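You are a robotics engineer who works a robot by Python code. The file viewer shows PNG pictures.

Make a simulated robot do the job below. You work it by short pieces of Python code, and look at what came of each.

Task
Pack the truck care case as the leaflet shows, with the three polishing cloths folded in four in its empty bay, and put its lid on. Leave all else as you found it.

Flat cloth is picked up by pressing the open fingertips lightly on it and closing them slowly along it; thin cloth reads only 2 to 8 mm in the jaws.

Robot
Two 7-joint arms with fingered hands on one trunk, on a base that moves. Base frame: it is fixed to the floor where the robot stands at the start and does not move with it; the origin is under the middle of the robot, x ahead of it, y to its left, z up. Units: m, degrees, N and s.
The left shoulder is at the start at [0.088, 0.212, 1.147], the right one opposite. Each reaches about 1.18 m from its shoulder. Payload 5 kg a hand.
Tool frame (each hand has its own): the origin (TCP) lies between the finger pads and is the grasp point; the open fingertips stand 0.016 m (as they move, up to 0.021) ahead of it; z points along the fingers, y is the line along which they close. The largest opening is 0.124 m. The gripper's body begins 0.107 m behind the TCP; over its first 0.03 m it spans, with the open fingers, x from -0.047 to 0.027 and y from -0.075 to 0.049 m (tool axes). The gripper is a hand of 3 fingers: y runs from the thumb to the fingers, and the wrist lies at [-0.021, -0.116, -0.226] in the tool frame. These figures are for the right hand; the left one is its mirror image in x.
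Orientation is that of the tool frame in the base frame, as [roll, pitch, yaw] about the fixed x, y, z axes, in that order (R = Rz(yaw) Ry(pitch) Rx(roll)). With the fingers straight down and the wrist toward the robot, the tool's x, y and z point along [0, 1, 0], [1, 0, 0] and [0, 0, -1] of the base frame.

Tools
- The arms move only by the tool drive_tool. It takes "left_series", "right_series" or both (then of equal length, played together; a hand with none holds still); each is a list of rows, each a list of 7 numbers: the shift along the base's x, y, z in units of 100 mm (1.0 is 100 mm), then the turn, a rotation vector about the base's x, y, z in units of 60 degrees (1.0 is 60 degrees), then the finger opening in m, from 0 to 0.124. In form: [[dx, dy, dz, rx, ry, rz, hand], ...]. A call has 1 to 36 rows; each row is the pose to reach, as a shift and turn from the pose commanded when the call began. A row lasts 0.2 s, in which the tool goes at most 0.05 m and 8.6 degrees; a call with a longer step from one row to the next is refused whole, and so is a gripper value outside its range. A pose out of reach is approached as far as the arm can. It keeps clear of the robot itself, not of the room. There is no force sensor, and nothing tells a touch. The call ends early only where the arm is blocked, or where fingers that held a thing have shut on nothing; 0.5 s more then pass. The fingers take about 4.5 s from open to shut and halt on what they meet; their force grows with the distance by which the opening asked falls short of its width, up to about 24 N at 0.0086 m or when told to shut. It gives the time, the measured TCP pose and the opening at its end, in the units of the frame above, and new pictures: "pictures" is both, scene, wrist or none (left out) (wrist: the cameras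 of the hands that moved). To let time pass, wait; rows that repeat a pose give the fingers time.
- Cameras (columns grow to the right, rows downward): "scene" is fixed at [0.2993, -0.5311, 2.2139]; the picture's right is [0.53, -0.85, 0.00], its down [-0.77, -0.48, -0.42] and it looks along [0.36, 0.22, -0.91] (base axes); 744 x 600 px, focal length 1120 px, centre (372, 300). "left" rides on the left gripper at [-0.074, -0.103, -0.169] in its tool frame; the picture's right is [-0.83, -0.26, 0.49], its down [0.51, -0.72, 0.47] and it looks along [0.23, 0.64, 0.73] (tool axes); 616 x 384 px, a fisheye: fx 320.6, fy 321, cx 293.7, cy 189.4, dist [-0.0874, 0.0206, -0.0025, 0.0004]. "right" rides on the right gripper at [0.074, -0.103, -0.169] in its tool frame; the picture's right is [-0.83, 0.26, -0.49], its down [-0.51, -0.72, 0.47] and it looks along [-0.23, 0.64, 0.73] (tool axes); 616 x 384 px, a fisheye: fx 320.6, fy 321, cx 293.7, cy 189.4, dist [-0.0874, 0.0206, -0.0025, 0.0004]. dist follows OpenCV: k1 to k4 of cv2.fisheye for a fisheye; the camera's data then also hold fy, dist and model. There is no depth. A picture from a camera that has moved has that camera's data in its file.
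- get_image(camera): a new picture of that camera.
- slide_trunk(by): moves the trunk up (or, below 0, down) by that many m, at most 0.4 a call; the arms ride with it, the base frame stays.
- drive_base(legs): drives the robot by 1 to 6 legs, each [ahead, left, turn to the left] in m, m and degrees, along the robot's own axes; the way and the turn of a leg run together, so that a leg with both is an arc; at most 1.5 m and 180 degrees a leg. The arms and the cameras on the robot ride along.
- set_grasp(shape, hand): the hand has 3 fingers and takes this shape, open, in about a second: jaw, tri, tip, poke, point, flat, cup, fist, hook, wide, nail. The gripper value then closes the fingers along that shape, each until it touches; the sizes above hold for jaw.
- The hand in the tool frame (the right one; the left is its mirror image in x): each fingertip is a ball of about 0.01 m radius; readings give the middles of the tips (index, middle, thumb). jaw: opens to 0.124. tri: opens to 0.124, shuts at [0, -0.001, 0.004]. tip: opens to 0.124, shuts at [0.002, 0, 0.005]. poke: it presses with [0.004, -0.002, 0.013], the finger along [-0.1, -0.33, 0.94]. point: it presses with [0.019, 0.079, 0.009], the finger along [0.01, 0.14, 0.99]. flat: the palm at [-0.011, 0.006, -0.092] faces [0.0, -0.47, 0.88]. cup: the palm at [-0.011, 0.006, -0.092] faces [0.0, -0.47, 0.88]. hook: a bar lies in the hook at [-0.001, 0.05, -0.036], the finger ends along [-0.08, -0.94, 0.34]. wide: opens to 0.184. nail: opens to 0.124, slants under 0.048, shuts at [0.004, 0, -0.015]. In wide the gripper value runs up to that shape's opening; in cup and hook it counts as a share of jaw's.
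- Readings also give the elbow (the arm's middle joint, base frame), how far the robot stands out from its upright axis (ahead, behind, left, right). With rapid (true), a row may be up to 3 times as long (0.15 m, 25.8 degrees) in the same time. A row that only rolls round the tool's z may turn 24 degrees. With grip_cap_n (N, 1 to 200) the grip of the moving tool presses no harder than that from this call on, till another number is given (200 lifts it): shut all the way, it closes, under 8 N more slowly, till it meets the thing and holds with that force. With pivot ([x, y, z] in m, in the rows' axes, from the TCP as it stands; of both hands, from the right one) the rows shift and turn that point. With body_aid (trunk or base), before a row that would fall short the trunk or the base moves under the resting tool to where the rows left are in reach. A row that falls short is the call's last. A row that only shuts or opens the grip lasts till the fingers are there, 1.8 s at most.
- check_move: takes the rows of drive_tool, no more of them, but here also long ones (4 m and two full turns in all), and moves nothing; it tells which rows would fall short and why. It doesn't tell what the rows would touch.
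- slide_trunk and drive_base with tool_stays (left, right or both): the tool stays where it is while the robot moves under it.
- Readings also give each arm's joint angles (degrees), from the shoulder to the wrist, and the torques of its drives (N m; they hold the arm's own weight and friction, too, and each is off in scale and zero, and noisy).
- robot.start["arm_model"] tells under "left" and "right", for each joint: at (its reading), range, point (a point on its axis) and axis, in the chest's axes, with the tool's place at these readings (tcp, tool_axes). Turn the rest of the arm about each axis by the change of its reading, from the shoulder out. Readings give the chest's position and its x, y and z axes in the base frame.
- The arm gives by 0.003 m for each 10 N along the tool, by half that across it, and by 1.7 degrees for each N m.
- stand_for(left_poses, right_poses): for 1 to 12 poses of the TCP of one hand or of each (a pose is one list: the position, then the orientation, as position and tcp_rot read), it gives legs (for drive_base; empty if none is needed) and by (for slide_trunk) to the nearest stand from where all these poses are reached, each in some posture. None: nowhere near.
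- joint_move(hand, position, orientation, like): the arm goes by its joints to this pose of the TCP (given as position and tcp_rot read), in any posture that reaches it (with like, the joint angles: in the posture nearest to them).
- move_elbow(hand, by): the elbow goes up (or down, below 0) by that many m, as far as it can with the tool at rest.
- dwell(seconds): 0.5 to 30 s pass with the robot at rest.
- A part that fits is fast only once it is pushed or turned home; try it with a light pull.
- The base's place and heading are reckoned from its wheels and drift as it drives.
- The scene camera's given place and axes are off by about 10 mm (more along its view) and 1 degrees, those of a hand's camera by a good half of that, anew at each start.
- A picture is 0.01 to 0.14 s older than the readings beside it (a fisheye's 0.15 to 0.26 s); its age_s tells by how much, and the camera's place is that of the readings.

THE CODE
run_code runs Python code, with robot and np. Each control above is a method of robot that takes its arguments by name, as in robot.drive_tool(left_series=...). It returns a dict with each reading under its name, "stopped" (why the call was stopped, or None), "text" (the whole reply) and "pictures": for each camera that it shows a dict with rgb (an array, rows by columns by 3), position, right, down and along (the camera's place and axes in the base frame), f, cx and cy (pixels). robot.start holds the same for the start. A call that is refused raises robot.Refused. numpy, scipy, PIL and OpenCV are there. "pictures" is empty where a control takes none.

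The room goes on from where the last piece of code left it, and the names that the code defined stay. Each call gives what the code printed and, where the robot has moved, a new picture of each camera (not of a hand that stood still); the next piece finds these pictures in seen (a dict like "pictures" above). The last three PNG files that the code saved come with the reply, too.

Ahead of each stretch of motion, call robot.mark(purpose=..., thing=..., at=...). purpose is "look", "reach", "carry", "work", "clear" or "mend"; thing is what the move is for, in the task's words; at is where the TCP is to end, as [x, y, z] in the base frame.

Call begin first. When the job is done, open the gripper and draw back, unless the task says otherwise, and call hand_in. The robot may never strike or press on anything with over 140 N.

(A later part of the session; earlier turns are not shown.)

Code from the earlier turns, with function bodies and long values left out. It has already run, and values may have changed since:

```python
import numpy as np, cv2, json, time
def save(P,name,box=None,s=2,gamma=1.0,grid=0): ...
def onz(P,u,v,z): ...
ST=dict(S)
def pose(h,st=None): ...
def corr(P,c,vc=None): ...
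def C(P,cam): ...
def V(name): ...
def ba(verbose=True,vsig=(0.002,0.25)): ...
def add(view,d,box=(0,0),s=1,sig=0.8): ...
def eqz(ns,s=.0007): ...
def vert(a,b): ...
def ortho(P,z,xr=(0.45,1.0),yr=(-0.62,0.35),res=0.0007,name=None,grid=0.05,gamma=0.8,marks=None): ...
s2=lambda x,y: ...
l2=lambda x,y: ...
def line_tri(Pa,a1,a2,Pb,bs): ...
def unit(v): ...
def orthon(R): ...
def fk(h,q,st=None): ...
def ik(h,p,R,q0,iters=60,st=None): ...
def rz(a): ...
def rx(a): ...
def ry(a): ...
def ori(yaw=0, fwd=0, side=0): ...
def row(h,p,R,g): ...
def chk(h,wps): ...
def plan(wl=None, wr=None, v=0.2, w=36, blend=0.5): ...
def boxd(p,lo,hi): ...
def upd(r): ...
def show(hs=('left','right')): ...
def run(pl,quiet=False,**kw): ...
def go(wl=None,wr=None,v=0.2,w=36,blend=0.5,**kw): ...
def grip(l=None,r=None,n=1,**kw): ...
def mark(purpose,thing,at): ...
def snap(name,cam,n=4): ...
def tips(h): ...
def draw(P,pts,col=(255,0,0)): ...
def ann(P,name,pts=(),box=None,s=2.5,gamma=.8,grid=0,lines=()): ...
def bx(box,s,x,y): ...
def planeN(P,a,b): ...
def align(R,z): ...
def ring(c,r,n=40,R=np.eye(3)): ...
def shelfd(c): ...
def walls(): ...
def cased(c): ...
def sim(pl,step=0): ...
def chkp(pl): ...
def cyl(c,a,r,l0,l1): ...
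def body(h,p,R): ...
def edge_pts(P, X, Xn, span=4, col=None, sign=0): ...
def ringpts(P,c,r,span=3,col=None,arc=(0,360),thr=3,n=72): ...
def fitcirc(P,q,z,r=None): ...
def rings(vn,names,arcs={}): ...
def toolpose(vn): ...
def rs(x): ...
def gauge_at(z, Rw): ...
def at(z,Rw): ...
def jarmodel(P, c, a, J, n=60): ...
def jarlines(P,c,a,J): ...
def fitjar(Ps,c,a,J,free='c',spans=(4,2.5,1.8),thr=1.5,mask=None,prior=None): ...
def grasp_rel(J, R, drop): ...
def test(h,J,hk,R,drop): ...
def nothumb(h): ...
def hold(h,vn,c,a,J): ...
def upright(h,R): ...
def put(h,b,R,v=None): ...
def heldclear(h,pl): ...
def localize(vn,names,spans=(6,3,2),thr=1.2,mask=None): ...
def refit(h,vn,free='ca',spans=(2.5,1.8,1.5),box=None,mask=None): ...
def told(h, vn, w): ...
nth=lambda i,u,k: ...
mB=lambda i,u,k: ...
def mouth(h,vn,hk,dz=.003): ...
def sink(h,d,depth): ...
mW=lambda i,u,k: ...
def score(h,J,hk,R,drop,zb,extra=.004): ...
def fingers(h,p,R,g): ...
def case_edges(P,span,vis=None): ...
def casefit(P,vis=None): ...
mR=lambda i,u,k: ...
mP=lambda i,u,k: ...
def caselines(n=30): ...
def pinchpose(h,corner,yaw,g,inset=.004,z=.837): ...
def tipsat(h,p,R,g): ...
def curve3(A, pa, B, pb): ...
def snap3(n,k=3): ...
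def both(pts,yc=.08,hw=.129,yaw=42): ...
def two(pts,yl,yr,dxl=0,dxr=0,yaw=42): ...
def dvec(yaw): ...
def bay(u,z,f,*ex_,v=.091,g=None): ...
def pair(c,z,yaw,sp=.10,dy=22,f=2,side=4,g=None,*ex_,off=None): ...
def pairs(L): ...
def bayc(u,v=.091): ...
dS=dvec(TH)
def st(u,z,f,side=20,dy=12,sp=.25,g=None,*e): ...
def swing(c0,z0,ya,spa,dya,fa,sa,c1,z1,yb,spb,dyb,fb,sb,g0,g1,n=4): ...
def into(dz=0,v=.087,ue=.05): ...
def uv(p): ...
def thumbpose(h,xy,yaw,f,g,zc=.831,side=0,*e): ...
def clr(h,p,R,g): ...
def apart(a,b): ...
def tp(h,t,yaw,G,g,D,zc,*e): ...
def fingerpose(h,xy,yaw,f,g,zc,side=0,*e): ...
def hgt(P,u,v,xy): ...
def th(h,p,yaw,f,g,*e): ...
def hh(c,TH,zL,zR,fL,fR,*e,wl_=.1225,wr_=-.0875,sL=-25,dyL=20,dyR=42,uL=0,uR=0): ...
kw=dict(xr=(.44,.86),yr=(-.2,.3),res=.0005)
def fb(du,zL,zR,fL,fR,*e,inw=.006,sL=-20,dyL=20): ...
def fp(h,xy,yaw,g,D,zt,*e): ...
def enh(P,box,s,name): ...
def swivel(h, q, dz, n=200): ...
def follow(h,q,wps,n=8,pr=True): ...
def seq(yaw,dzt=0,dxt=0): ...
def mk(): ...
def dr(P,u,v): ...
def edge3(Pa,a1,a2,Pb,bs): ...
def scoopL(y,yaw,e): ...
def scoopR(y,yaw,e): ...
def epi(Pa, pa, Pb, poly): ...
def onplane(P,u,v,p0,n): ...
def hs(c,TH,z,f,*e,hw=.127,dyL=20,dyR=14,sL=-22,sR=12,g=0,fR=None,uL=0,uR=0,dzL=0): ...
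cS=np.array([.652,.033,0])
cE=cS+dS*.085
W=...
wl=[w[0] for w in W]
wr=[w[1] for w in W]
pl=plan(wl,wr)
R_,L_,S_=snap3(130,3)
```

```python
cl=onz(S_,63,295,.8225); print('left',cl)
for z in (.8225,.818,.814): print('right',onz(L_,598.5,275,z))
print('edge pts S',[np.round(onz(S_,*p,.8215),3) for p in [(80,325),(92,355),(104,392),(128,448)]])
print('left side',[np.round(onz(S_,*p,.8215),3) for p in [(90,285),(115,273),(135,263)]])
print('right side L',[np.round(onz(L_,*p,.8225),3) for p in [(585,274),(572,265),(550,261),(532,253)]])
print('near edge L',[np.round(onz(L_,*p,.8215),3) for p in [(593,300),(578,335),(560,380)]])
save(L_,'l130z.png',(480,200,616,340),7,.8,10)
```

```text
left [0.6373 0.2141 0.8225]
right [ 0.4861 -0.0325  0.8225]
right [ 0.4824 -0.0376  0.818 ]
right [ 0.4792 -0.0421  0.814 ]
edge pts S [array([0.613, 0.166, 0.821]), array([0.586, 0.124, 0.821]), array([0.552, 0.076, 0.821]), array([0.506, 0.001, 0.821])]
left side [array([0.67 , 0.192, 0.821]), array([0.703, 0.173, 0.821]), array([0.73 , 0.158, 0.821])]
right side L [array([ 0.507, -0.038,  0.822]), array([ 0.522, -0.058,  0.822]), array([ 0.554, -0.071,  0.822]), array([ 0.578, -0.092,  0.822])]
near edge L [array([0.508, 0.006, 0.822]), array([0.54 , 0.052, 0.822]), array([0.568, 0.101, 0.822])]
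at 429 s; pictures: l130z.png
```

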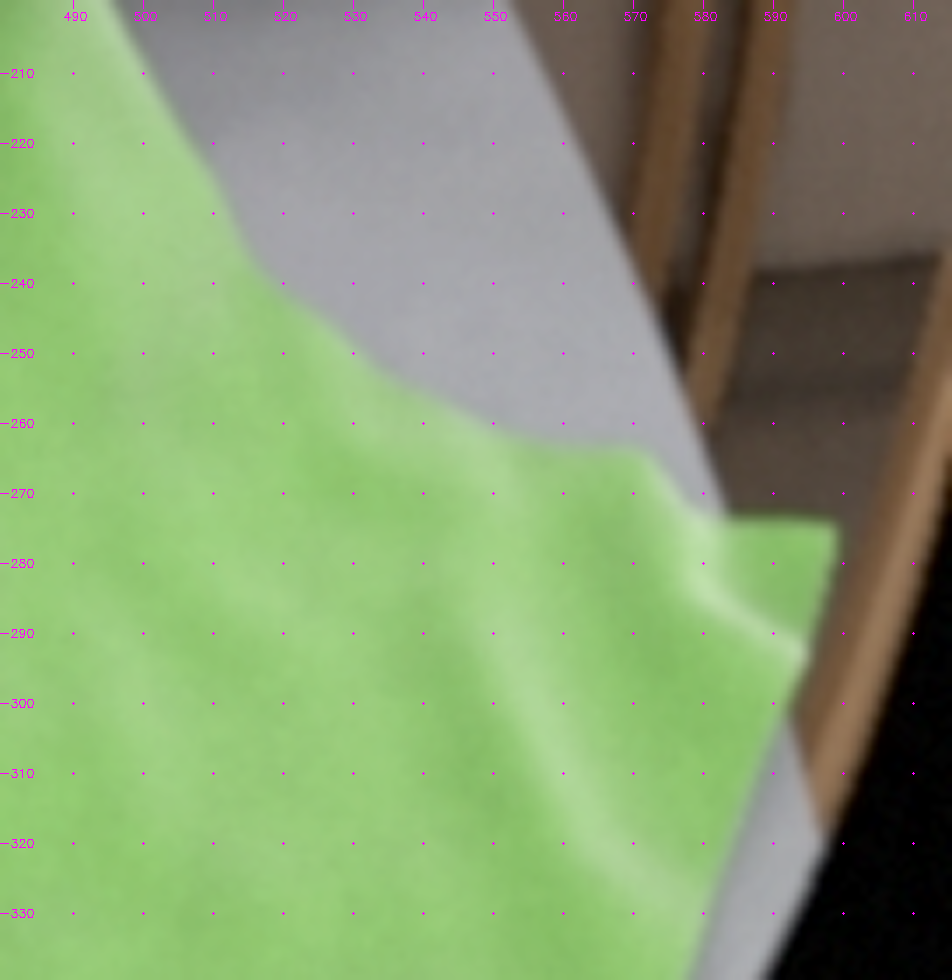

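```python
cLo=np.array([.637,.214,0]); cRo=np.array([.485,-.034,0]); mLo=(cLo+cRo)/2
e_=unit(cLo-cRo); dF=np.array([e_[1],-e_[0],0]); THF=np.degrees(np.arctan2(dF[1],dF[0])); print(THF,mLo,(cE-mLo)@dF,(cE-mLo)@e_)
def fbk(u,z,f,*e,**k):
    k.setdefault('hw',.13); k.setdefault('dyR',24); k.setdefault('dyL',16); k.setdefault('sL',-18); k.setdefault('sR',10)
    return hs(mLo+dF*u,THF,z,f,*e,**k)
W=[fbk(.135,.945,25,.12,hw=.129),fbk(.088,.915,25,.11),fbk(.057,.885,25,.09),fbk(.042,.856,25,.06)]
wl=[w[0] for w in W]; wr=[w[1] for w in W]
pl=plan(wl,wr); sim(pl,3)
```

```text
-31.504266719204196 [0.561 0.09  0.   ] 0.19221459532735108 -0.006227931962940361
left 0 [0.788 0.092 0.954] [102.  31. -60.  64. 124. -53. -43.] elbow [0.34 0.48 1.02] wrist [0.751 0.315 1.069] shelf 0.046 case 0.259 fing 0.203
left 3 [0.743 0.127 0.942] [103.  41. -67.  80. 115. -43. -28.] elbow [0.3  0.55 1.04] wrist [0.682 0.333 1.079] shelf 0.074 case 0.280 fing 0.233
left 6 [0.699 0.156 0.909] [ 99.  48. -67.  88. 114. -40. -27.] elbow [0.26 0.59 1.03] wrist [0.635 0.359 1.049] shelf 0.136 case 0.298 fing 0.263
left 9 [0.672 0.173 0.874] [ 95.  51. -67.  91. 115. -37. -29.] elbow [0.23 0.61 1.01] wrist [0.608 0.376 1.014] shelf 0.182 case 0.311 fing 0.284
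left 12 [0.664 0.178 0.856] [ 93.  52. -67.  92. 115. -36. -31.] elbow [0.22 0.62 1.01] wrist [0.6   0.381 0.995] shelf 0.201 case 0.315 fing 0.290
left 13 rows; clear shelf 0.046 case 0.259 fingers-case 0.203 table 0.071; ik err 0.0002; max dq 6 [ 93.  52. -67.  92. 115. -36. -31.]
right 0 [ 0.647 -0.126  0.954] [121.  56. -92. 120.  31. -65.  91.] elbow [ 0.23 -0.54  1.14] wrist [ 0.455 -0.161  1.117] shelf 0.142 case 0.142 fing 0.088
right 3 [ 0.608 -0.098  0.942] [119.  56. -94. 127.  22. -70.  95.] elbow [ 0.23 -0.54  1.13] wrist [ 0.406 -0.132  1.093] shelf 0.181 case 0.167 fing 0.122
right 6 [ 0.564 -0.071  0.909] [115.  54. -96. 132.  16. -76.  99.] elbow [ 0.24 -0.53  1.11] wrist [ 0.36  -0.105  1.058] shelf 0.236 case 0.192 fing 0.163
right 9 [ 0.537 -0.055  0.874] [112.  52. -98. 134.  10. -80. 103.] elbow [ 0.25 -0.52  1.09] wrist [ 0.333 -0.089  1.023] shelf 0.280 case 0.209 fing 0.188
right 12 [ 0.529 -0.05   0.856] [110.  52. -99. 134.   8. -80. 104.] elbow [ 0.25 -0.52  1.08] wrist [ 0.325 -0.084  1.005] shelf 0.299 case 0.215 fing 0.196
right 13 rows; clear shelf 0.142 case 0.142 fingers-case 0.088 table 0.084; ik err 0.0002; max dq 3 [110.  52. -99. 134.   8. -80. 104.]
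 hands apart: min 0.209 at row 0, end 0.215
at 429 s; pictures: none, as the robot has not moved
```

```python
mark('work','green polishing cloth',wl[-1][0])
r=run(pl)
R_,L_,S_=snap3(131,3)
ortho(S_,.8235,name='o131.png',**kw)
save(L_,'l131.png',None,2); save(R_,'r131.png',None,2)
```

```text
t 432.5 chest [-0.0809, 0.0506, 1.1641]
left pos [0.6632 0.1779 0.8556] dev mm [-0.5  0.  -0.4] deg [-0.1 -0.  -0.2] grip 0.0 q [93.0, 51.7, -66.5, 91.8, 115.5, -36.5, -31.6] elbow [0.2241, 0.616, 1.0059] tau [35.71, 15.76, 23.13, 3.91, 0.32, 1.46, -0.35]
right pos [ 0.5292 -0.0493  0.8555] dev mm [ 0.6  0.8 -0.5] deg [ 0.2  0.3 -0.1] grip 0.0 q [109.3, 51.5, -98.0, 134.2, 7.8, -80.5, 103.5] elbow [0.25, -0.5139, 1.0721] tau [34.13, 5.38, 18.61, 2.94, -1.38, -0.39, -0.41]
at 433 s; pictures: scene, right, left, o131.png, l131.png, r131.png
```

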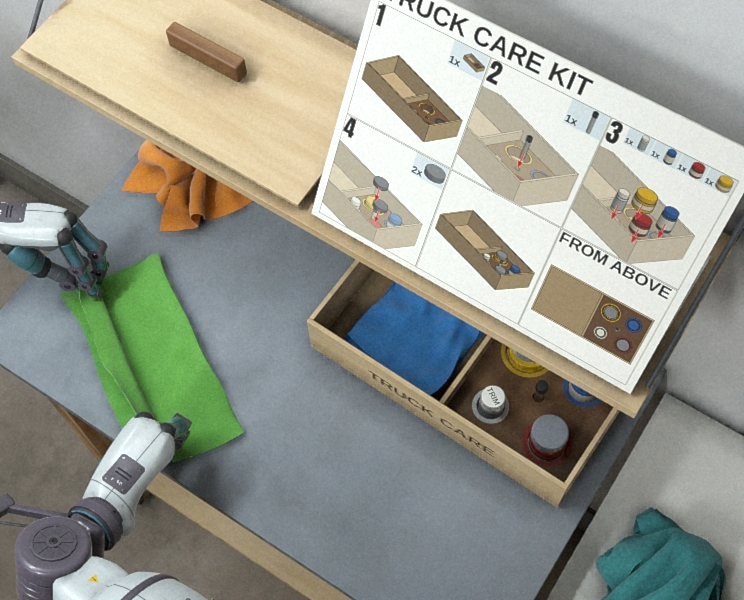

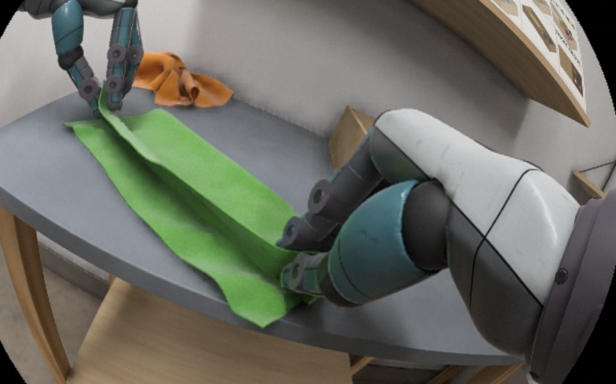

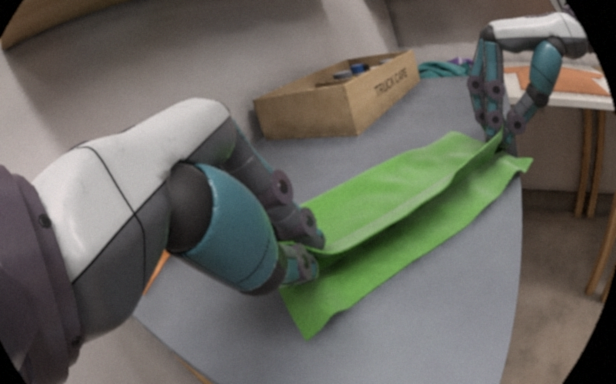

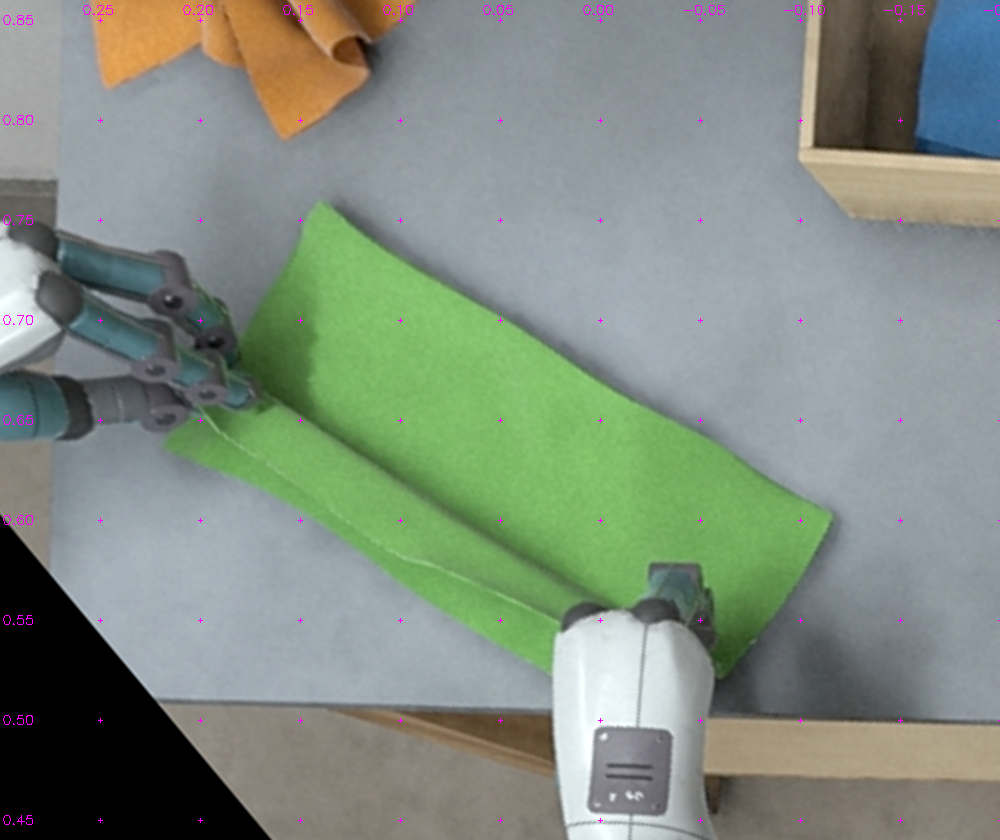

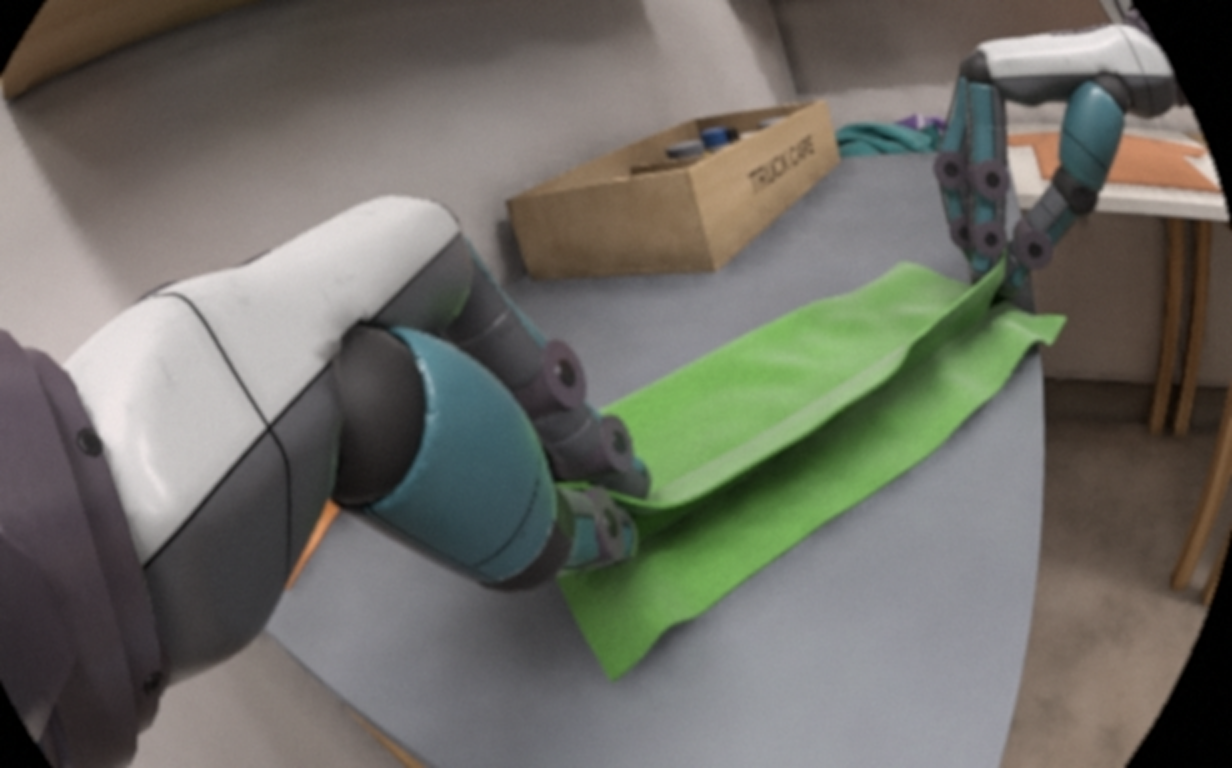

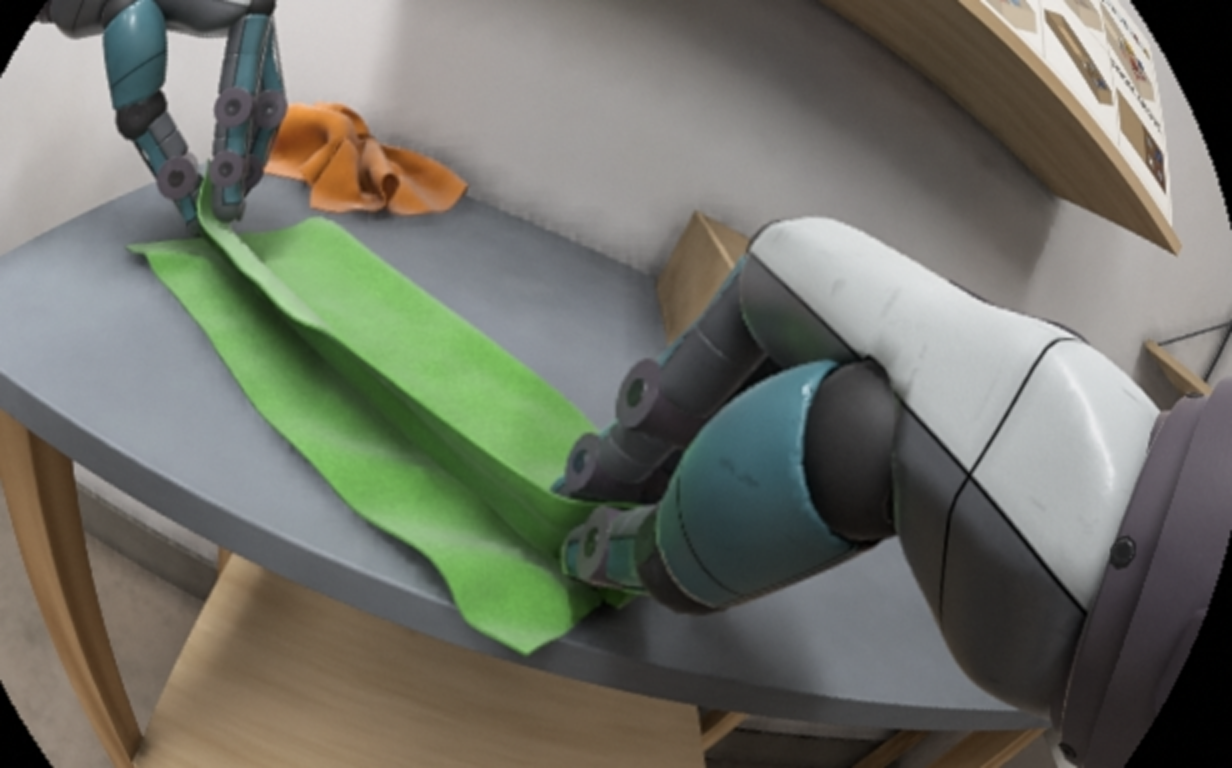

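```python
W=[fbk(.042,.853,25,.05,.7,g=.018),fbk(.018,.852,22,.06,g=.022,hw=.133),fbk(-.006,.853,18,.07,g=.03,hw=.137),fbk(-.015,.895,10,.12,g=.045,hw=.138,sL=-10,sR=6)]
wl=[w[0] for w in W]; wr=[w[1] for w in W]
for h,Wp in (('left',wl),('right',wr)):
    for w in Wp: print(h,np.round(w[0],3),np.round(tipsat(h,w[0],w[1],w[2]),3).tolist())
pl=plan(wl,wr); sim(pl,0)
mark('clear','green polishing cloth',wl[-1][0])
r=run(pl)
R_,L_,S_=snap3(132,3)
ortho(S_,.8235,name='o132.png',**kw)
save(L_,'l132.png',None,2); save(R_,'r132.png',None,2)
```

```text
left [0.664 0.178 0.853] [[0.666, 0.151, 0.85], [0.685, 0.164, 0.844], [0.653, 0.183, 0.831]]
left [0.645 0.193 0.852] [[0.648, 0.165, 0.849], [0.667, 0.178, 0.842], [0.632, 0.2, 0.83]]
left [0.626 0.209 0.853] [[0.632, 0.178, 0.85], [0.651, 0.192, 0.842], [0.61, 0.22, 0.831]]
left [0.619 0.214 0.895] [[0.631, 0.179, 0.887], [0.65, 0.195, 0.883], [0.597, 0.235, 0.874]]
right [ 0.529 -0.05   0.853] [[0.553, -0.038, 0.848], [0.552, -0.063, 0.845], [0.518, -0.046, 0.83]]
right [ 0.507 -0.04   0.852] [[0.532, -0.028, 0.847], [0.531, -0.053, 0.843], [0.493, -0.036, 0.829]]
right [ 0.484 -0.031  0.853] [[0.513, -0.02, 0.848], [0.511, -0.044, 0.844], [0.465, -0.026, 0.83]]
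right [ 0.476 -0.027  0.895] [[0.511, -0.018, 0.886], [0.509, -0.042, 0.884], [0.447, -0.022, 0.874]]
left 13 rows; clear shelf 0.179 case 0.315 fingers-case 0.283 table 0.069; ik err 0.0002; max dq 5 [106.  57. -76. 102.  97. -46.  -7.]
right 13 rows; clear shelf 0.299 case 0.215 fingers-case 0.192 table 0.082; ik err 0.0001; max dq 6 [116.  48. -92. 137.  34. -89.  99.]
 hands apart: min 0.209 at row 3, end 0.210
t 437.0 chest [-0.0808, 0.0506, 1.1631]
left pos [0.6199 0.2147 0.8956] dev mm [0.6 0.2 0.6] deg [-0.4 -0.1  0. ] grip 0.0444 q [106.2, 57.3, -75.5, 101.8, 96.9, -46.0, -7.8] elbow [0.2159, 0.6452, 1.0782] tau [32.75, 6.86, 23.76, 1.36, 0.49, 1.47, -0.3]
right pos [ 0.4762 -0.0269  0.8952] dev mm [0.3 0.2 0.2] deg [-0.1 -0.   0.2] grip 0.0442 q [116.5, 47.9, -92.5, 137.3, 34.4, -89.1, 99.5] elbow [0.2802, -0.4931, 1.112] tau [35.49, 1.69, 19.19, 0.51, -1.55, 0.14, -0.24]
at 437 s; pictures: scene, right, left, o132.png, l132.png, r132.png
```

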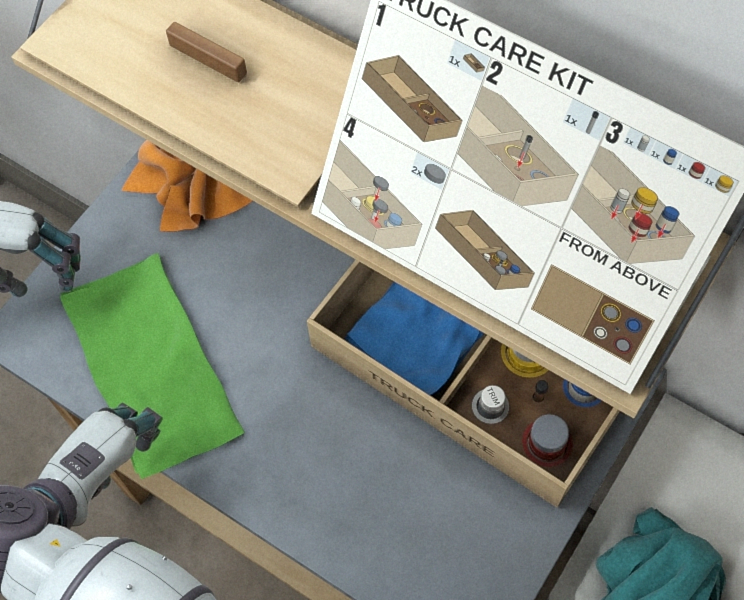

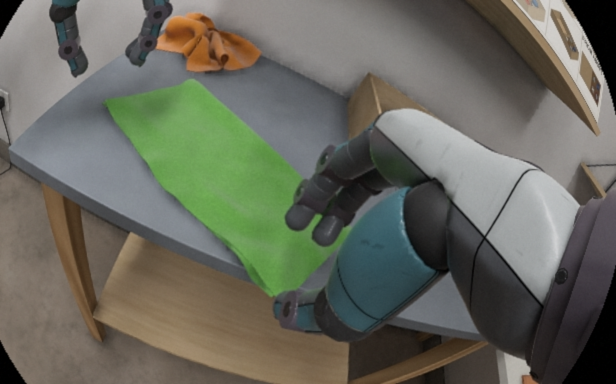

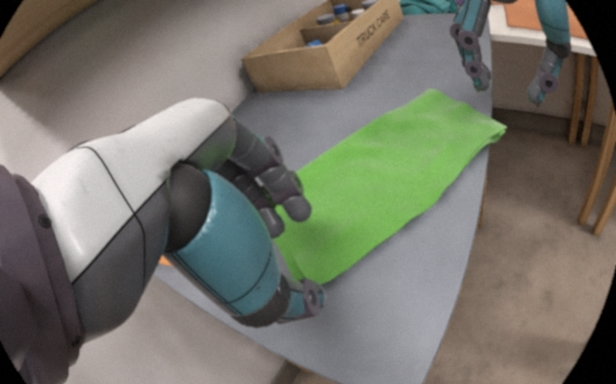

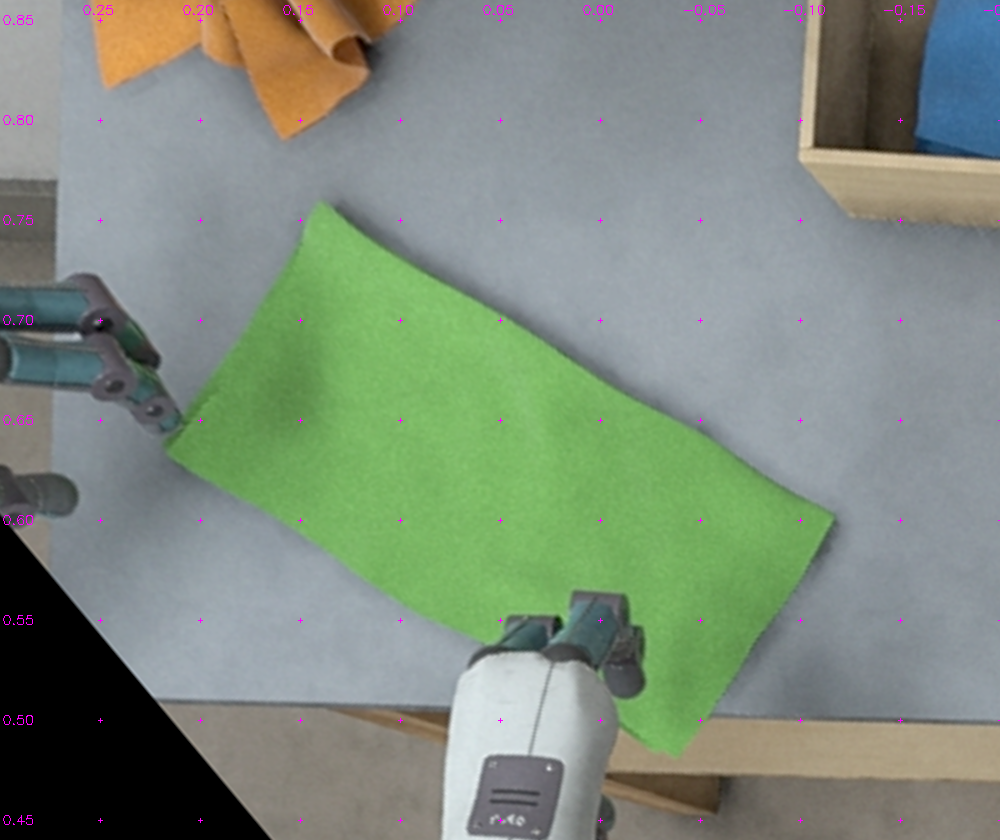

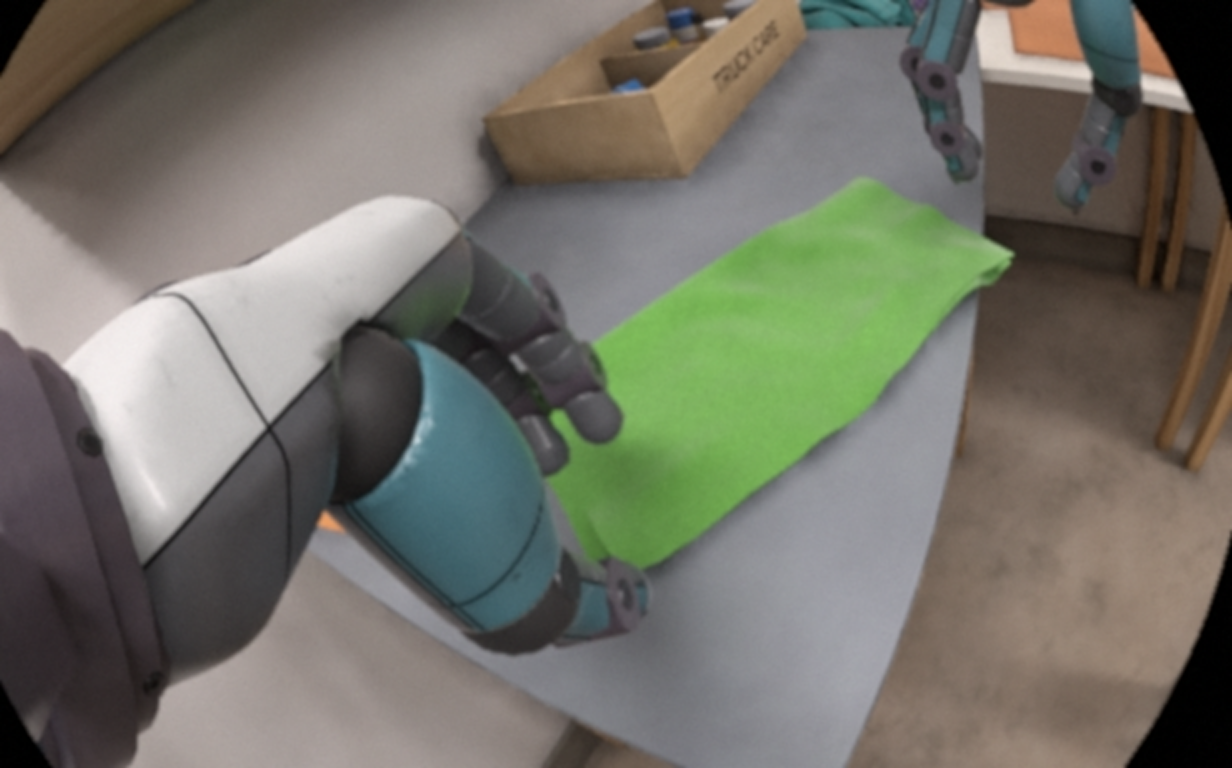

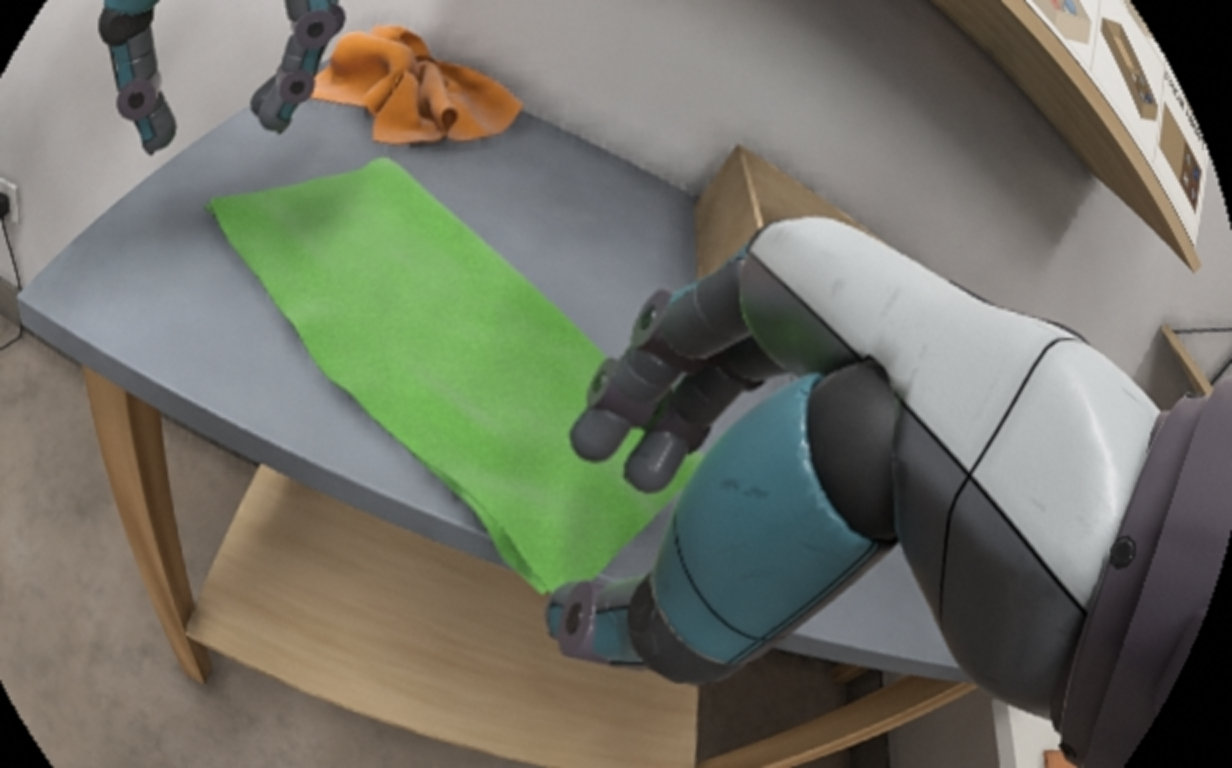

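```python
cG=np.array([.619,.050]); y0=58.8
a=pair(cG,.8385,y0,.10,22,2,4,.066)
for h,w in zip(('left','right'),a): print(h,np.round(w[0],4),np.round(w[1][:,2],3),np.round(w[1][:,1],3),np.round(tipsat(h,*w[:3]),3).tolist())
c0=(mLo-.015*dF)[:2]
sw=swing(c0,.895,THF,.276,20,10,8,cG,.865,y0,.10,22,2,4,.045,.066)
print(type(sw),len(sw))
for x in sw: print([ (np.round(w[0],3),w[2:]) for w in x])
```

```text
left [0.5752 0.0749 0.8385] [ 0.07  -0.035 -0.997] [0.8   0.599 0.035] [[0.618, 0.09, 0.825], [0.603, 0.11, 0.823], [0.542, 0.048, 0.821]]
right [0.6615 0.0168 0.8385] [-0.063  0.046 -0.997] [0.16  0.987 0.035] [[0.655, 0.061, 0.825], [0.679, 0.058, 0.823], [0.654, -0.025, 0.821]]
<class 'list'> 4
[(array([0.583, 0.199, 0.888]), (np.float64(0.05025),)), (array([ 0.548, -0.036,  0.888]), (np.float64(0.05025),))]
[(array([0.56 , 0.164, 0.88 ]), (np.float64(0.0555),)), (array([ 0.606, -0.025,  0.88 ]), (np.float64(0.0555),))]
[(array([0.558, 0.119, 0.872]), (np.float64(0.06075),)), (array([ 0.644, -0.003,  0.872]), (np.float64(0.06075),))]
[(array([0.575, 0.075, 0.865]), (np.float64(0.066),)), (array([0.662, 0.017, 0.865]), (np.float64(0.066),))]
at 437 s; pictures: none, as the robot has not moved
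```

```python
W=sw+[pair(cG,.846,y0,.10,22,2,4,.066,.06)]
wl=[w[0] for w in W]; wr=[w[1] for w in W]
pl=plan(wl,wr); sim(pl,3); print(chkp(pl))
```

```text
left 0 [0.617 0.213 0.894] [107.  58. -76. 103.  94. -46.  -4.] elbow [0.21 0.65 1.08] wrist [0.555 0.364 1.09 ] shelf 0.183 case 0.343 fing 0.311
left 3 [0.585 0.198 0.888] [108.  60. -80. 115.  66. -48.  34.] elbow [0.2  0.66 1.09] wrist [0.484 0.314 1.09 ] shelf 0.219 case 0.340 fing 0.309
left 6 [0.564 0.168 0.881] [107.  55. -80. 123.  45. -66.  66.] elbow [0.23 0.63 1.07] wrist [0.435 0.237 1.089] shelf 0.239 case 0.323 fing 0.296
left 9 [0.559 0.129 0.874] [107.  44. -80. 123.  38. -88.  88.] elbow [0.29 0.57 1.06] wrist [0.421 0.148 1.087] shelf 0.248 case 0.295 fing 0.275
left 12 [0.569 0.089 0.867] [ 107.   33.  -80.  116.   38. -105.  105.] elbow [0.34 0.49 1.04] wrist [0.441 0.061 1.085] shelf 0.247 case 0.259 fing 0.250
left 15 [0.575 0.075 0.848] [ 105.   29.  -80.  112.   38. -110.  111.] elbow [0.35 0.46 1.03] wrist [0.454 0.031 1.068] shelf 0.248 case 0.241 fing 0.241
left 16 [0.575 0.075 0.846] [ 105.   29.  -80.  112.   38. -110.  111.] elbow [0.35 0.46 1.02] wrist [0.454 0.031 1.065] shelf 0.249 case 0.240 fing 0.241
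left 17 rows; clear shelf 0.183 case 0.240 fingers-case 0.241 table 0.081; ik err 0.0001; max dq 15 [ 105.   29.  -80.  112.   38. -110.  111.]
right 0 [ 0.481 -0.028  0.894] [117.  48. -92. 137.  35. -87.  98.] elbow [ 0.28 -0.5   1.11] wrist [ 0.325 -0.056  1.093] shelf 0.296 case 0.253 fing 0.227
right 3 [ 0.544 -0.034  0.888] [118.  53. -93. 126.  43. -63.  76.] elbow [ 0.25 -0.52  1.12] wrist [ 0.41  -0.109  1.091] shelf 0.246 case 0.188 fing 0.165
right 6 [ 0.598 -0.026  0.881] [122.  50. -96. 113.  64. -45.  43.] elbow [ 0.27 -0.51  1.14] wrist [ 0.503 -0.138  1.089] shelf 0.203 case 0.144 fing 0.136
right 9 [ 0.635 -0.008  0.874] [122.  45. -97.  99.  93. -41.   1.] elbow [ 0.3  -0.47  1.14] wrist [ 0.587 -0.139  1.087] shelf 0.125 case 0.126 fing 0.137
right 12 [0.656 0.01  0.867] [118.  38. -91.  86. 111. -53. -33.] elbow [ 0.33 -0.43  1.12] wrist [ 0.655 -0.122  1.085] shelf 0.068 case 0.114 fing 0.116
right 15 [0.662 0.017 0.848] [116.  34. -90.  80. 114. -57. -43.] elbow [ 0.35 -0.4   1.1 ] wrist [ 0.678 -0.111  1.068] shelf 0.064 case 0.101 fing 0.109
right 16 [0.662 0.017 0.846] [116.  34. -90.  80. 114. -57. -43.] elbow [ 0.35 -0.4   1.1 ] wrist [ 0.678 -0.111  1.065] shelf 0.066 case 0.100 fing 0.108
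right 17 rows; clear shelf 0.059 case 0.100 fingers-case 0.108 table 0.081; ik err 0.0002; max dq 14 [116.  34. -90.  80. 114. -57. -43.]
 hands apart: min 0.019 at row 16, end 0.019
every row is in reach
left 
None
at 437 s; pictures: scene
```

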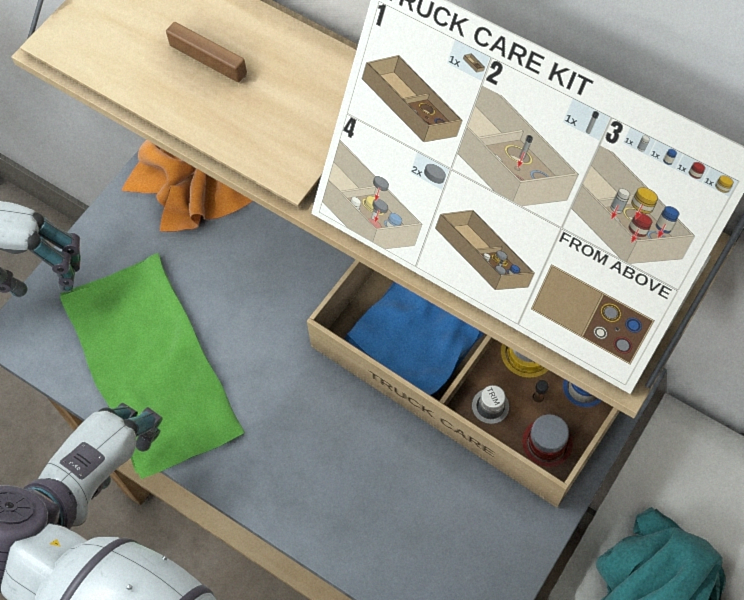

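```python
W=sw+[pair(cG,.846,y0,.10,22,2,4,.066,.06),pair(cG,.8365,y0,.10,22,2,4,.066,.03)]
wl=[w[0] for w in W]; wr=[w[1] for w in W]
pl=plan(wl,wr)
mark('reach','green polishing cloth',wl[-1][0])
r=run(pl)
print(tips('left'),tips('right'))
R_,L_,S_=snap3(133,2)
save(L_,'l133.png',None,2); save(R_,'r133.png',None,2)
```

```text
t 440.9 chest [-0.0817, 0.0506, 1.164]
left pos [0.575  0.0755 0.8381] dev mm [-0.2  0.6  1.6] deg [-0.2 -0.1  0.1] grip 0.0645 q [107.1, 29.2, -84.1, 111.9, 39.3, -107.3, 113.1] elbow [0.3571, 0.4631, 1.0391] tau [34.37, 0.39, 21.58, 3.83, -0.92, 0.19, -0.36]
right pos [0.6618 0.0172 0.8388] dev mm [0.3 0.4 2.3] deg [-0.2 -0.1 -0.1] grip 0.0647 q [115.0, 34.2, -89.2, 80.0, 112.9, -57.0, -43.3] elbow [0.347, -0.4008, 1.097] tau [48.56, 2.53, 20.47, 0.43, 0.64, 0.74, -0.29]
[[0.6173 0.0893 0.836 ]
 [0.6016 0.1104 0.8337]
 [0.5401 0.0489 0.833 ]] [[ 0.6555  0.0612  0.8359]
 [ 0.6802  0.0572  0.8343]
 [ 0.6555 -0.026   0.8342]]
at 441 s; pictures: scene, right, left, l133.png, r133.png
```

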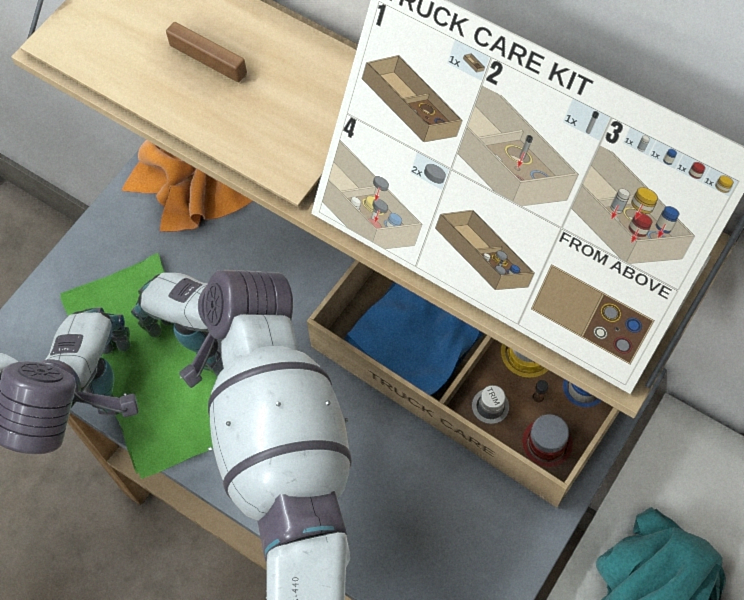

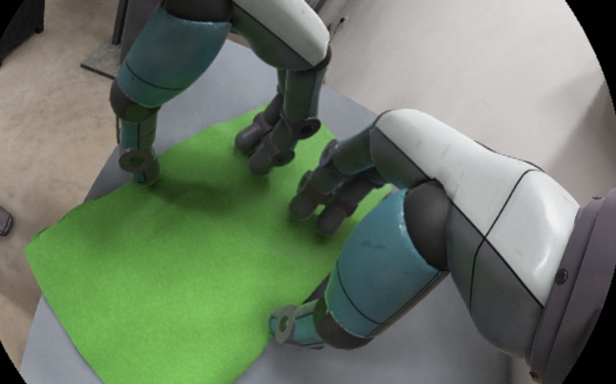

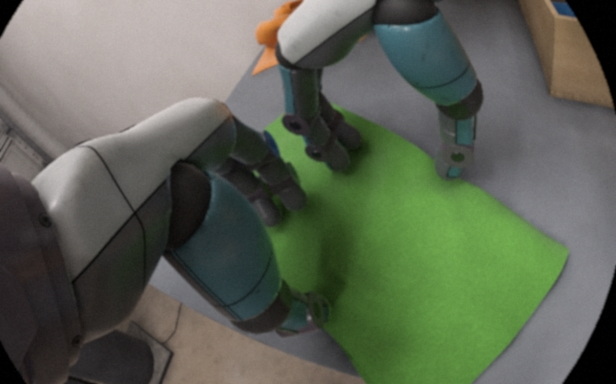

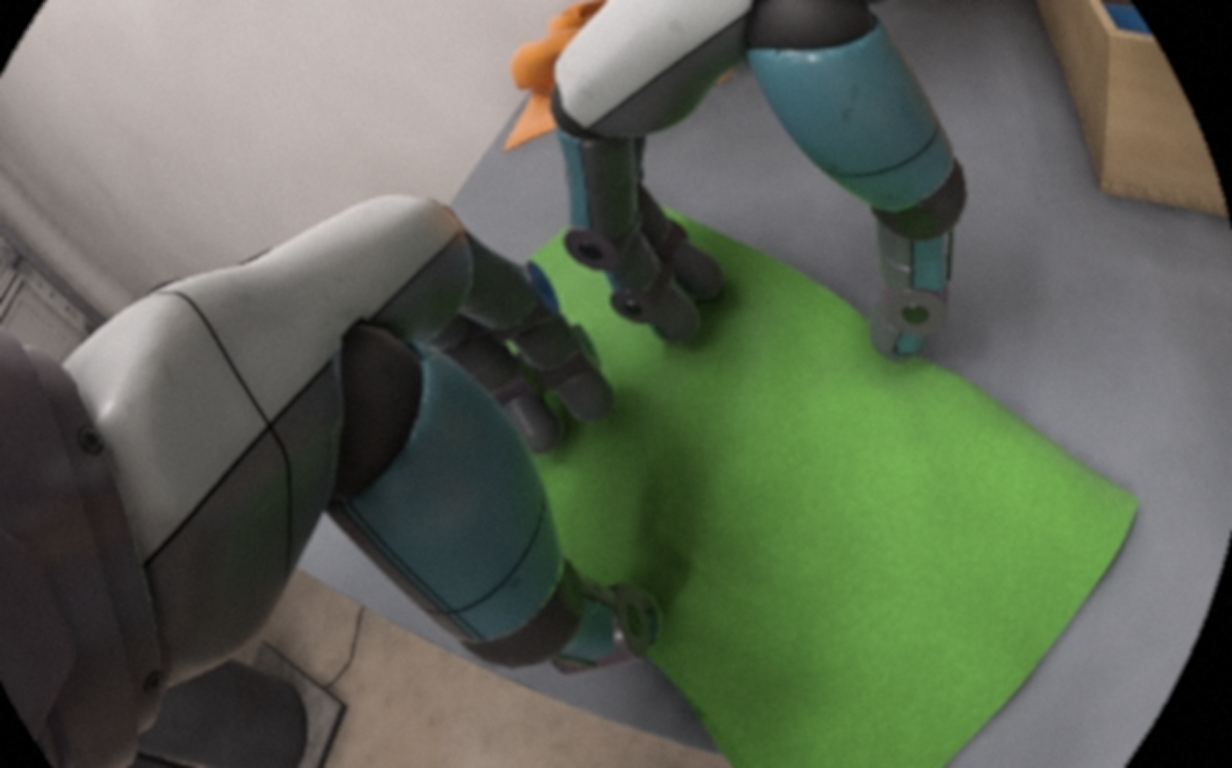

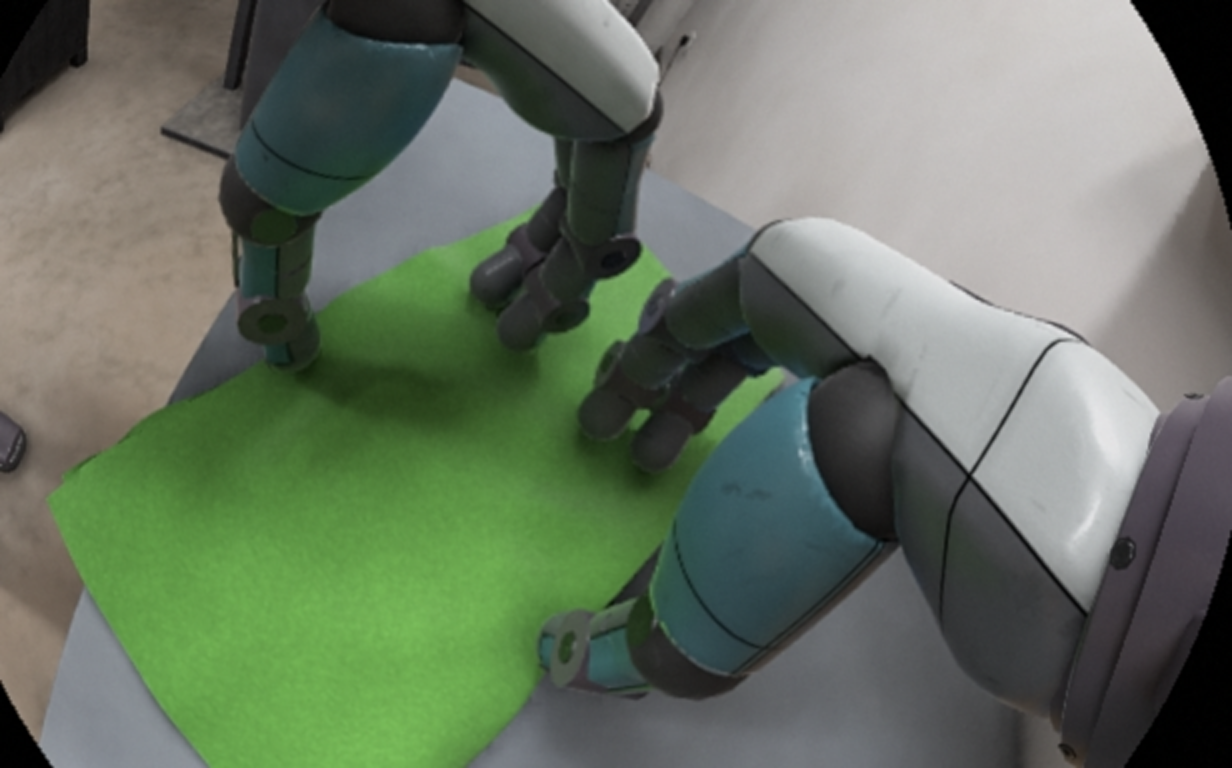

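```python
ax=np.array([np.cos(np.radians(y0)),np.sin(np.radians(y0))]); nn=np.array([-ax[1],ax[0]])
W=[pair(cG+nn*.001,.8365,y0,.104,22,2,4,.034,.05,1.4)]
pl=plan([w[0] for w in W],[w[1] for w in W])
mark('work','green polishing cloth',W[-1][0][0])
r=run(pl)
print(tips('left'),tips('right'))
R_,L_,S_=snap3(134,2)
save(L_,'l134.png',None,2); save(R_,'r134.png',None,2); ortho(S_,.8235,name='o134.png',**kw)
```

```text
t 443.8 chest [-0.0815, 0.0506, 1.164]
left pos [0.5721 0.077  0.8374] dev mm [-0.6  0.5  0.9] deg [-0.  -0.1  0. ] grip 0.0272 q [106.9, 29.4, -84.1, 112.5, 39.2, -107.5, 113.3] elbow [0.3562, 0.4653, 1.0382] tau [34.52, 1.42, 20.97, 2.92, -0.88, 0.03, -0.37]
right pos [0.662  0.0168 0.8382] dev mm [-0.4  0.5  1.7] deg [-0.  -0.1 -0.1] grip 0.0258 q [114.8, 34.3, -89.1, 80.1, 113.0, -56.9, -43.4] elbow [0.3472, -0.402, 1.096] tau [48.66, 2.44, 21.16, 0.14, 0.5, 0.67, -0.36]
[[0.5983 0.0808 0.8341]
 [0.5834 0.1    0.8328]
 [0.5559 0.0642 0.8334]] [[ 0.6536  0.0406  0.835 ]
 [ 0.6776  0.0374  0.8341]
 [ 0.6591 -0.0016  0.8341]]
at 444 s; pictures: scene, right, left, l134.png, r134.png, o134.png
```

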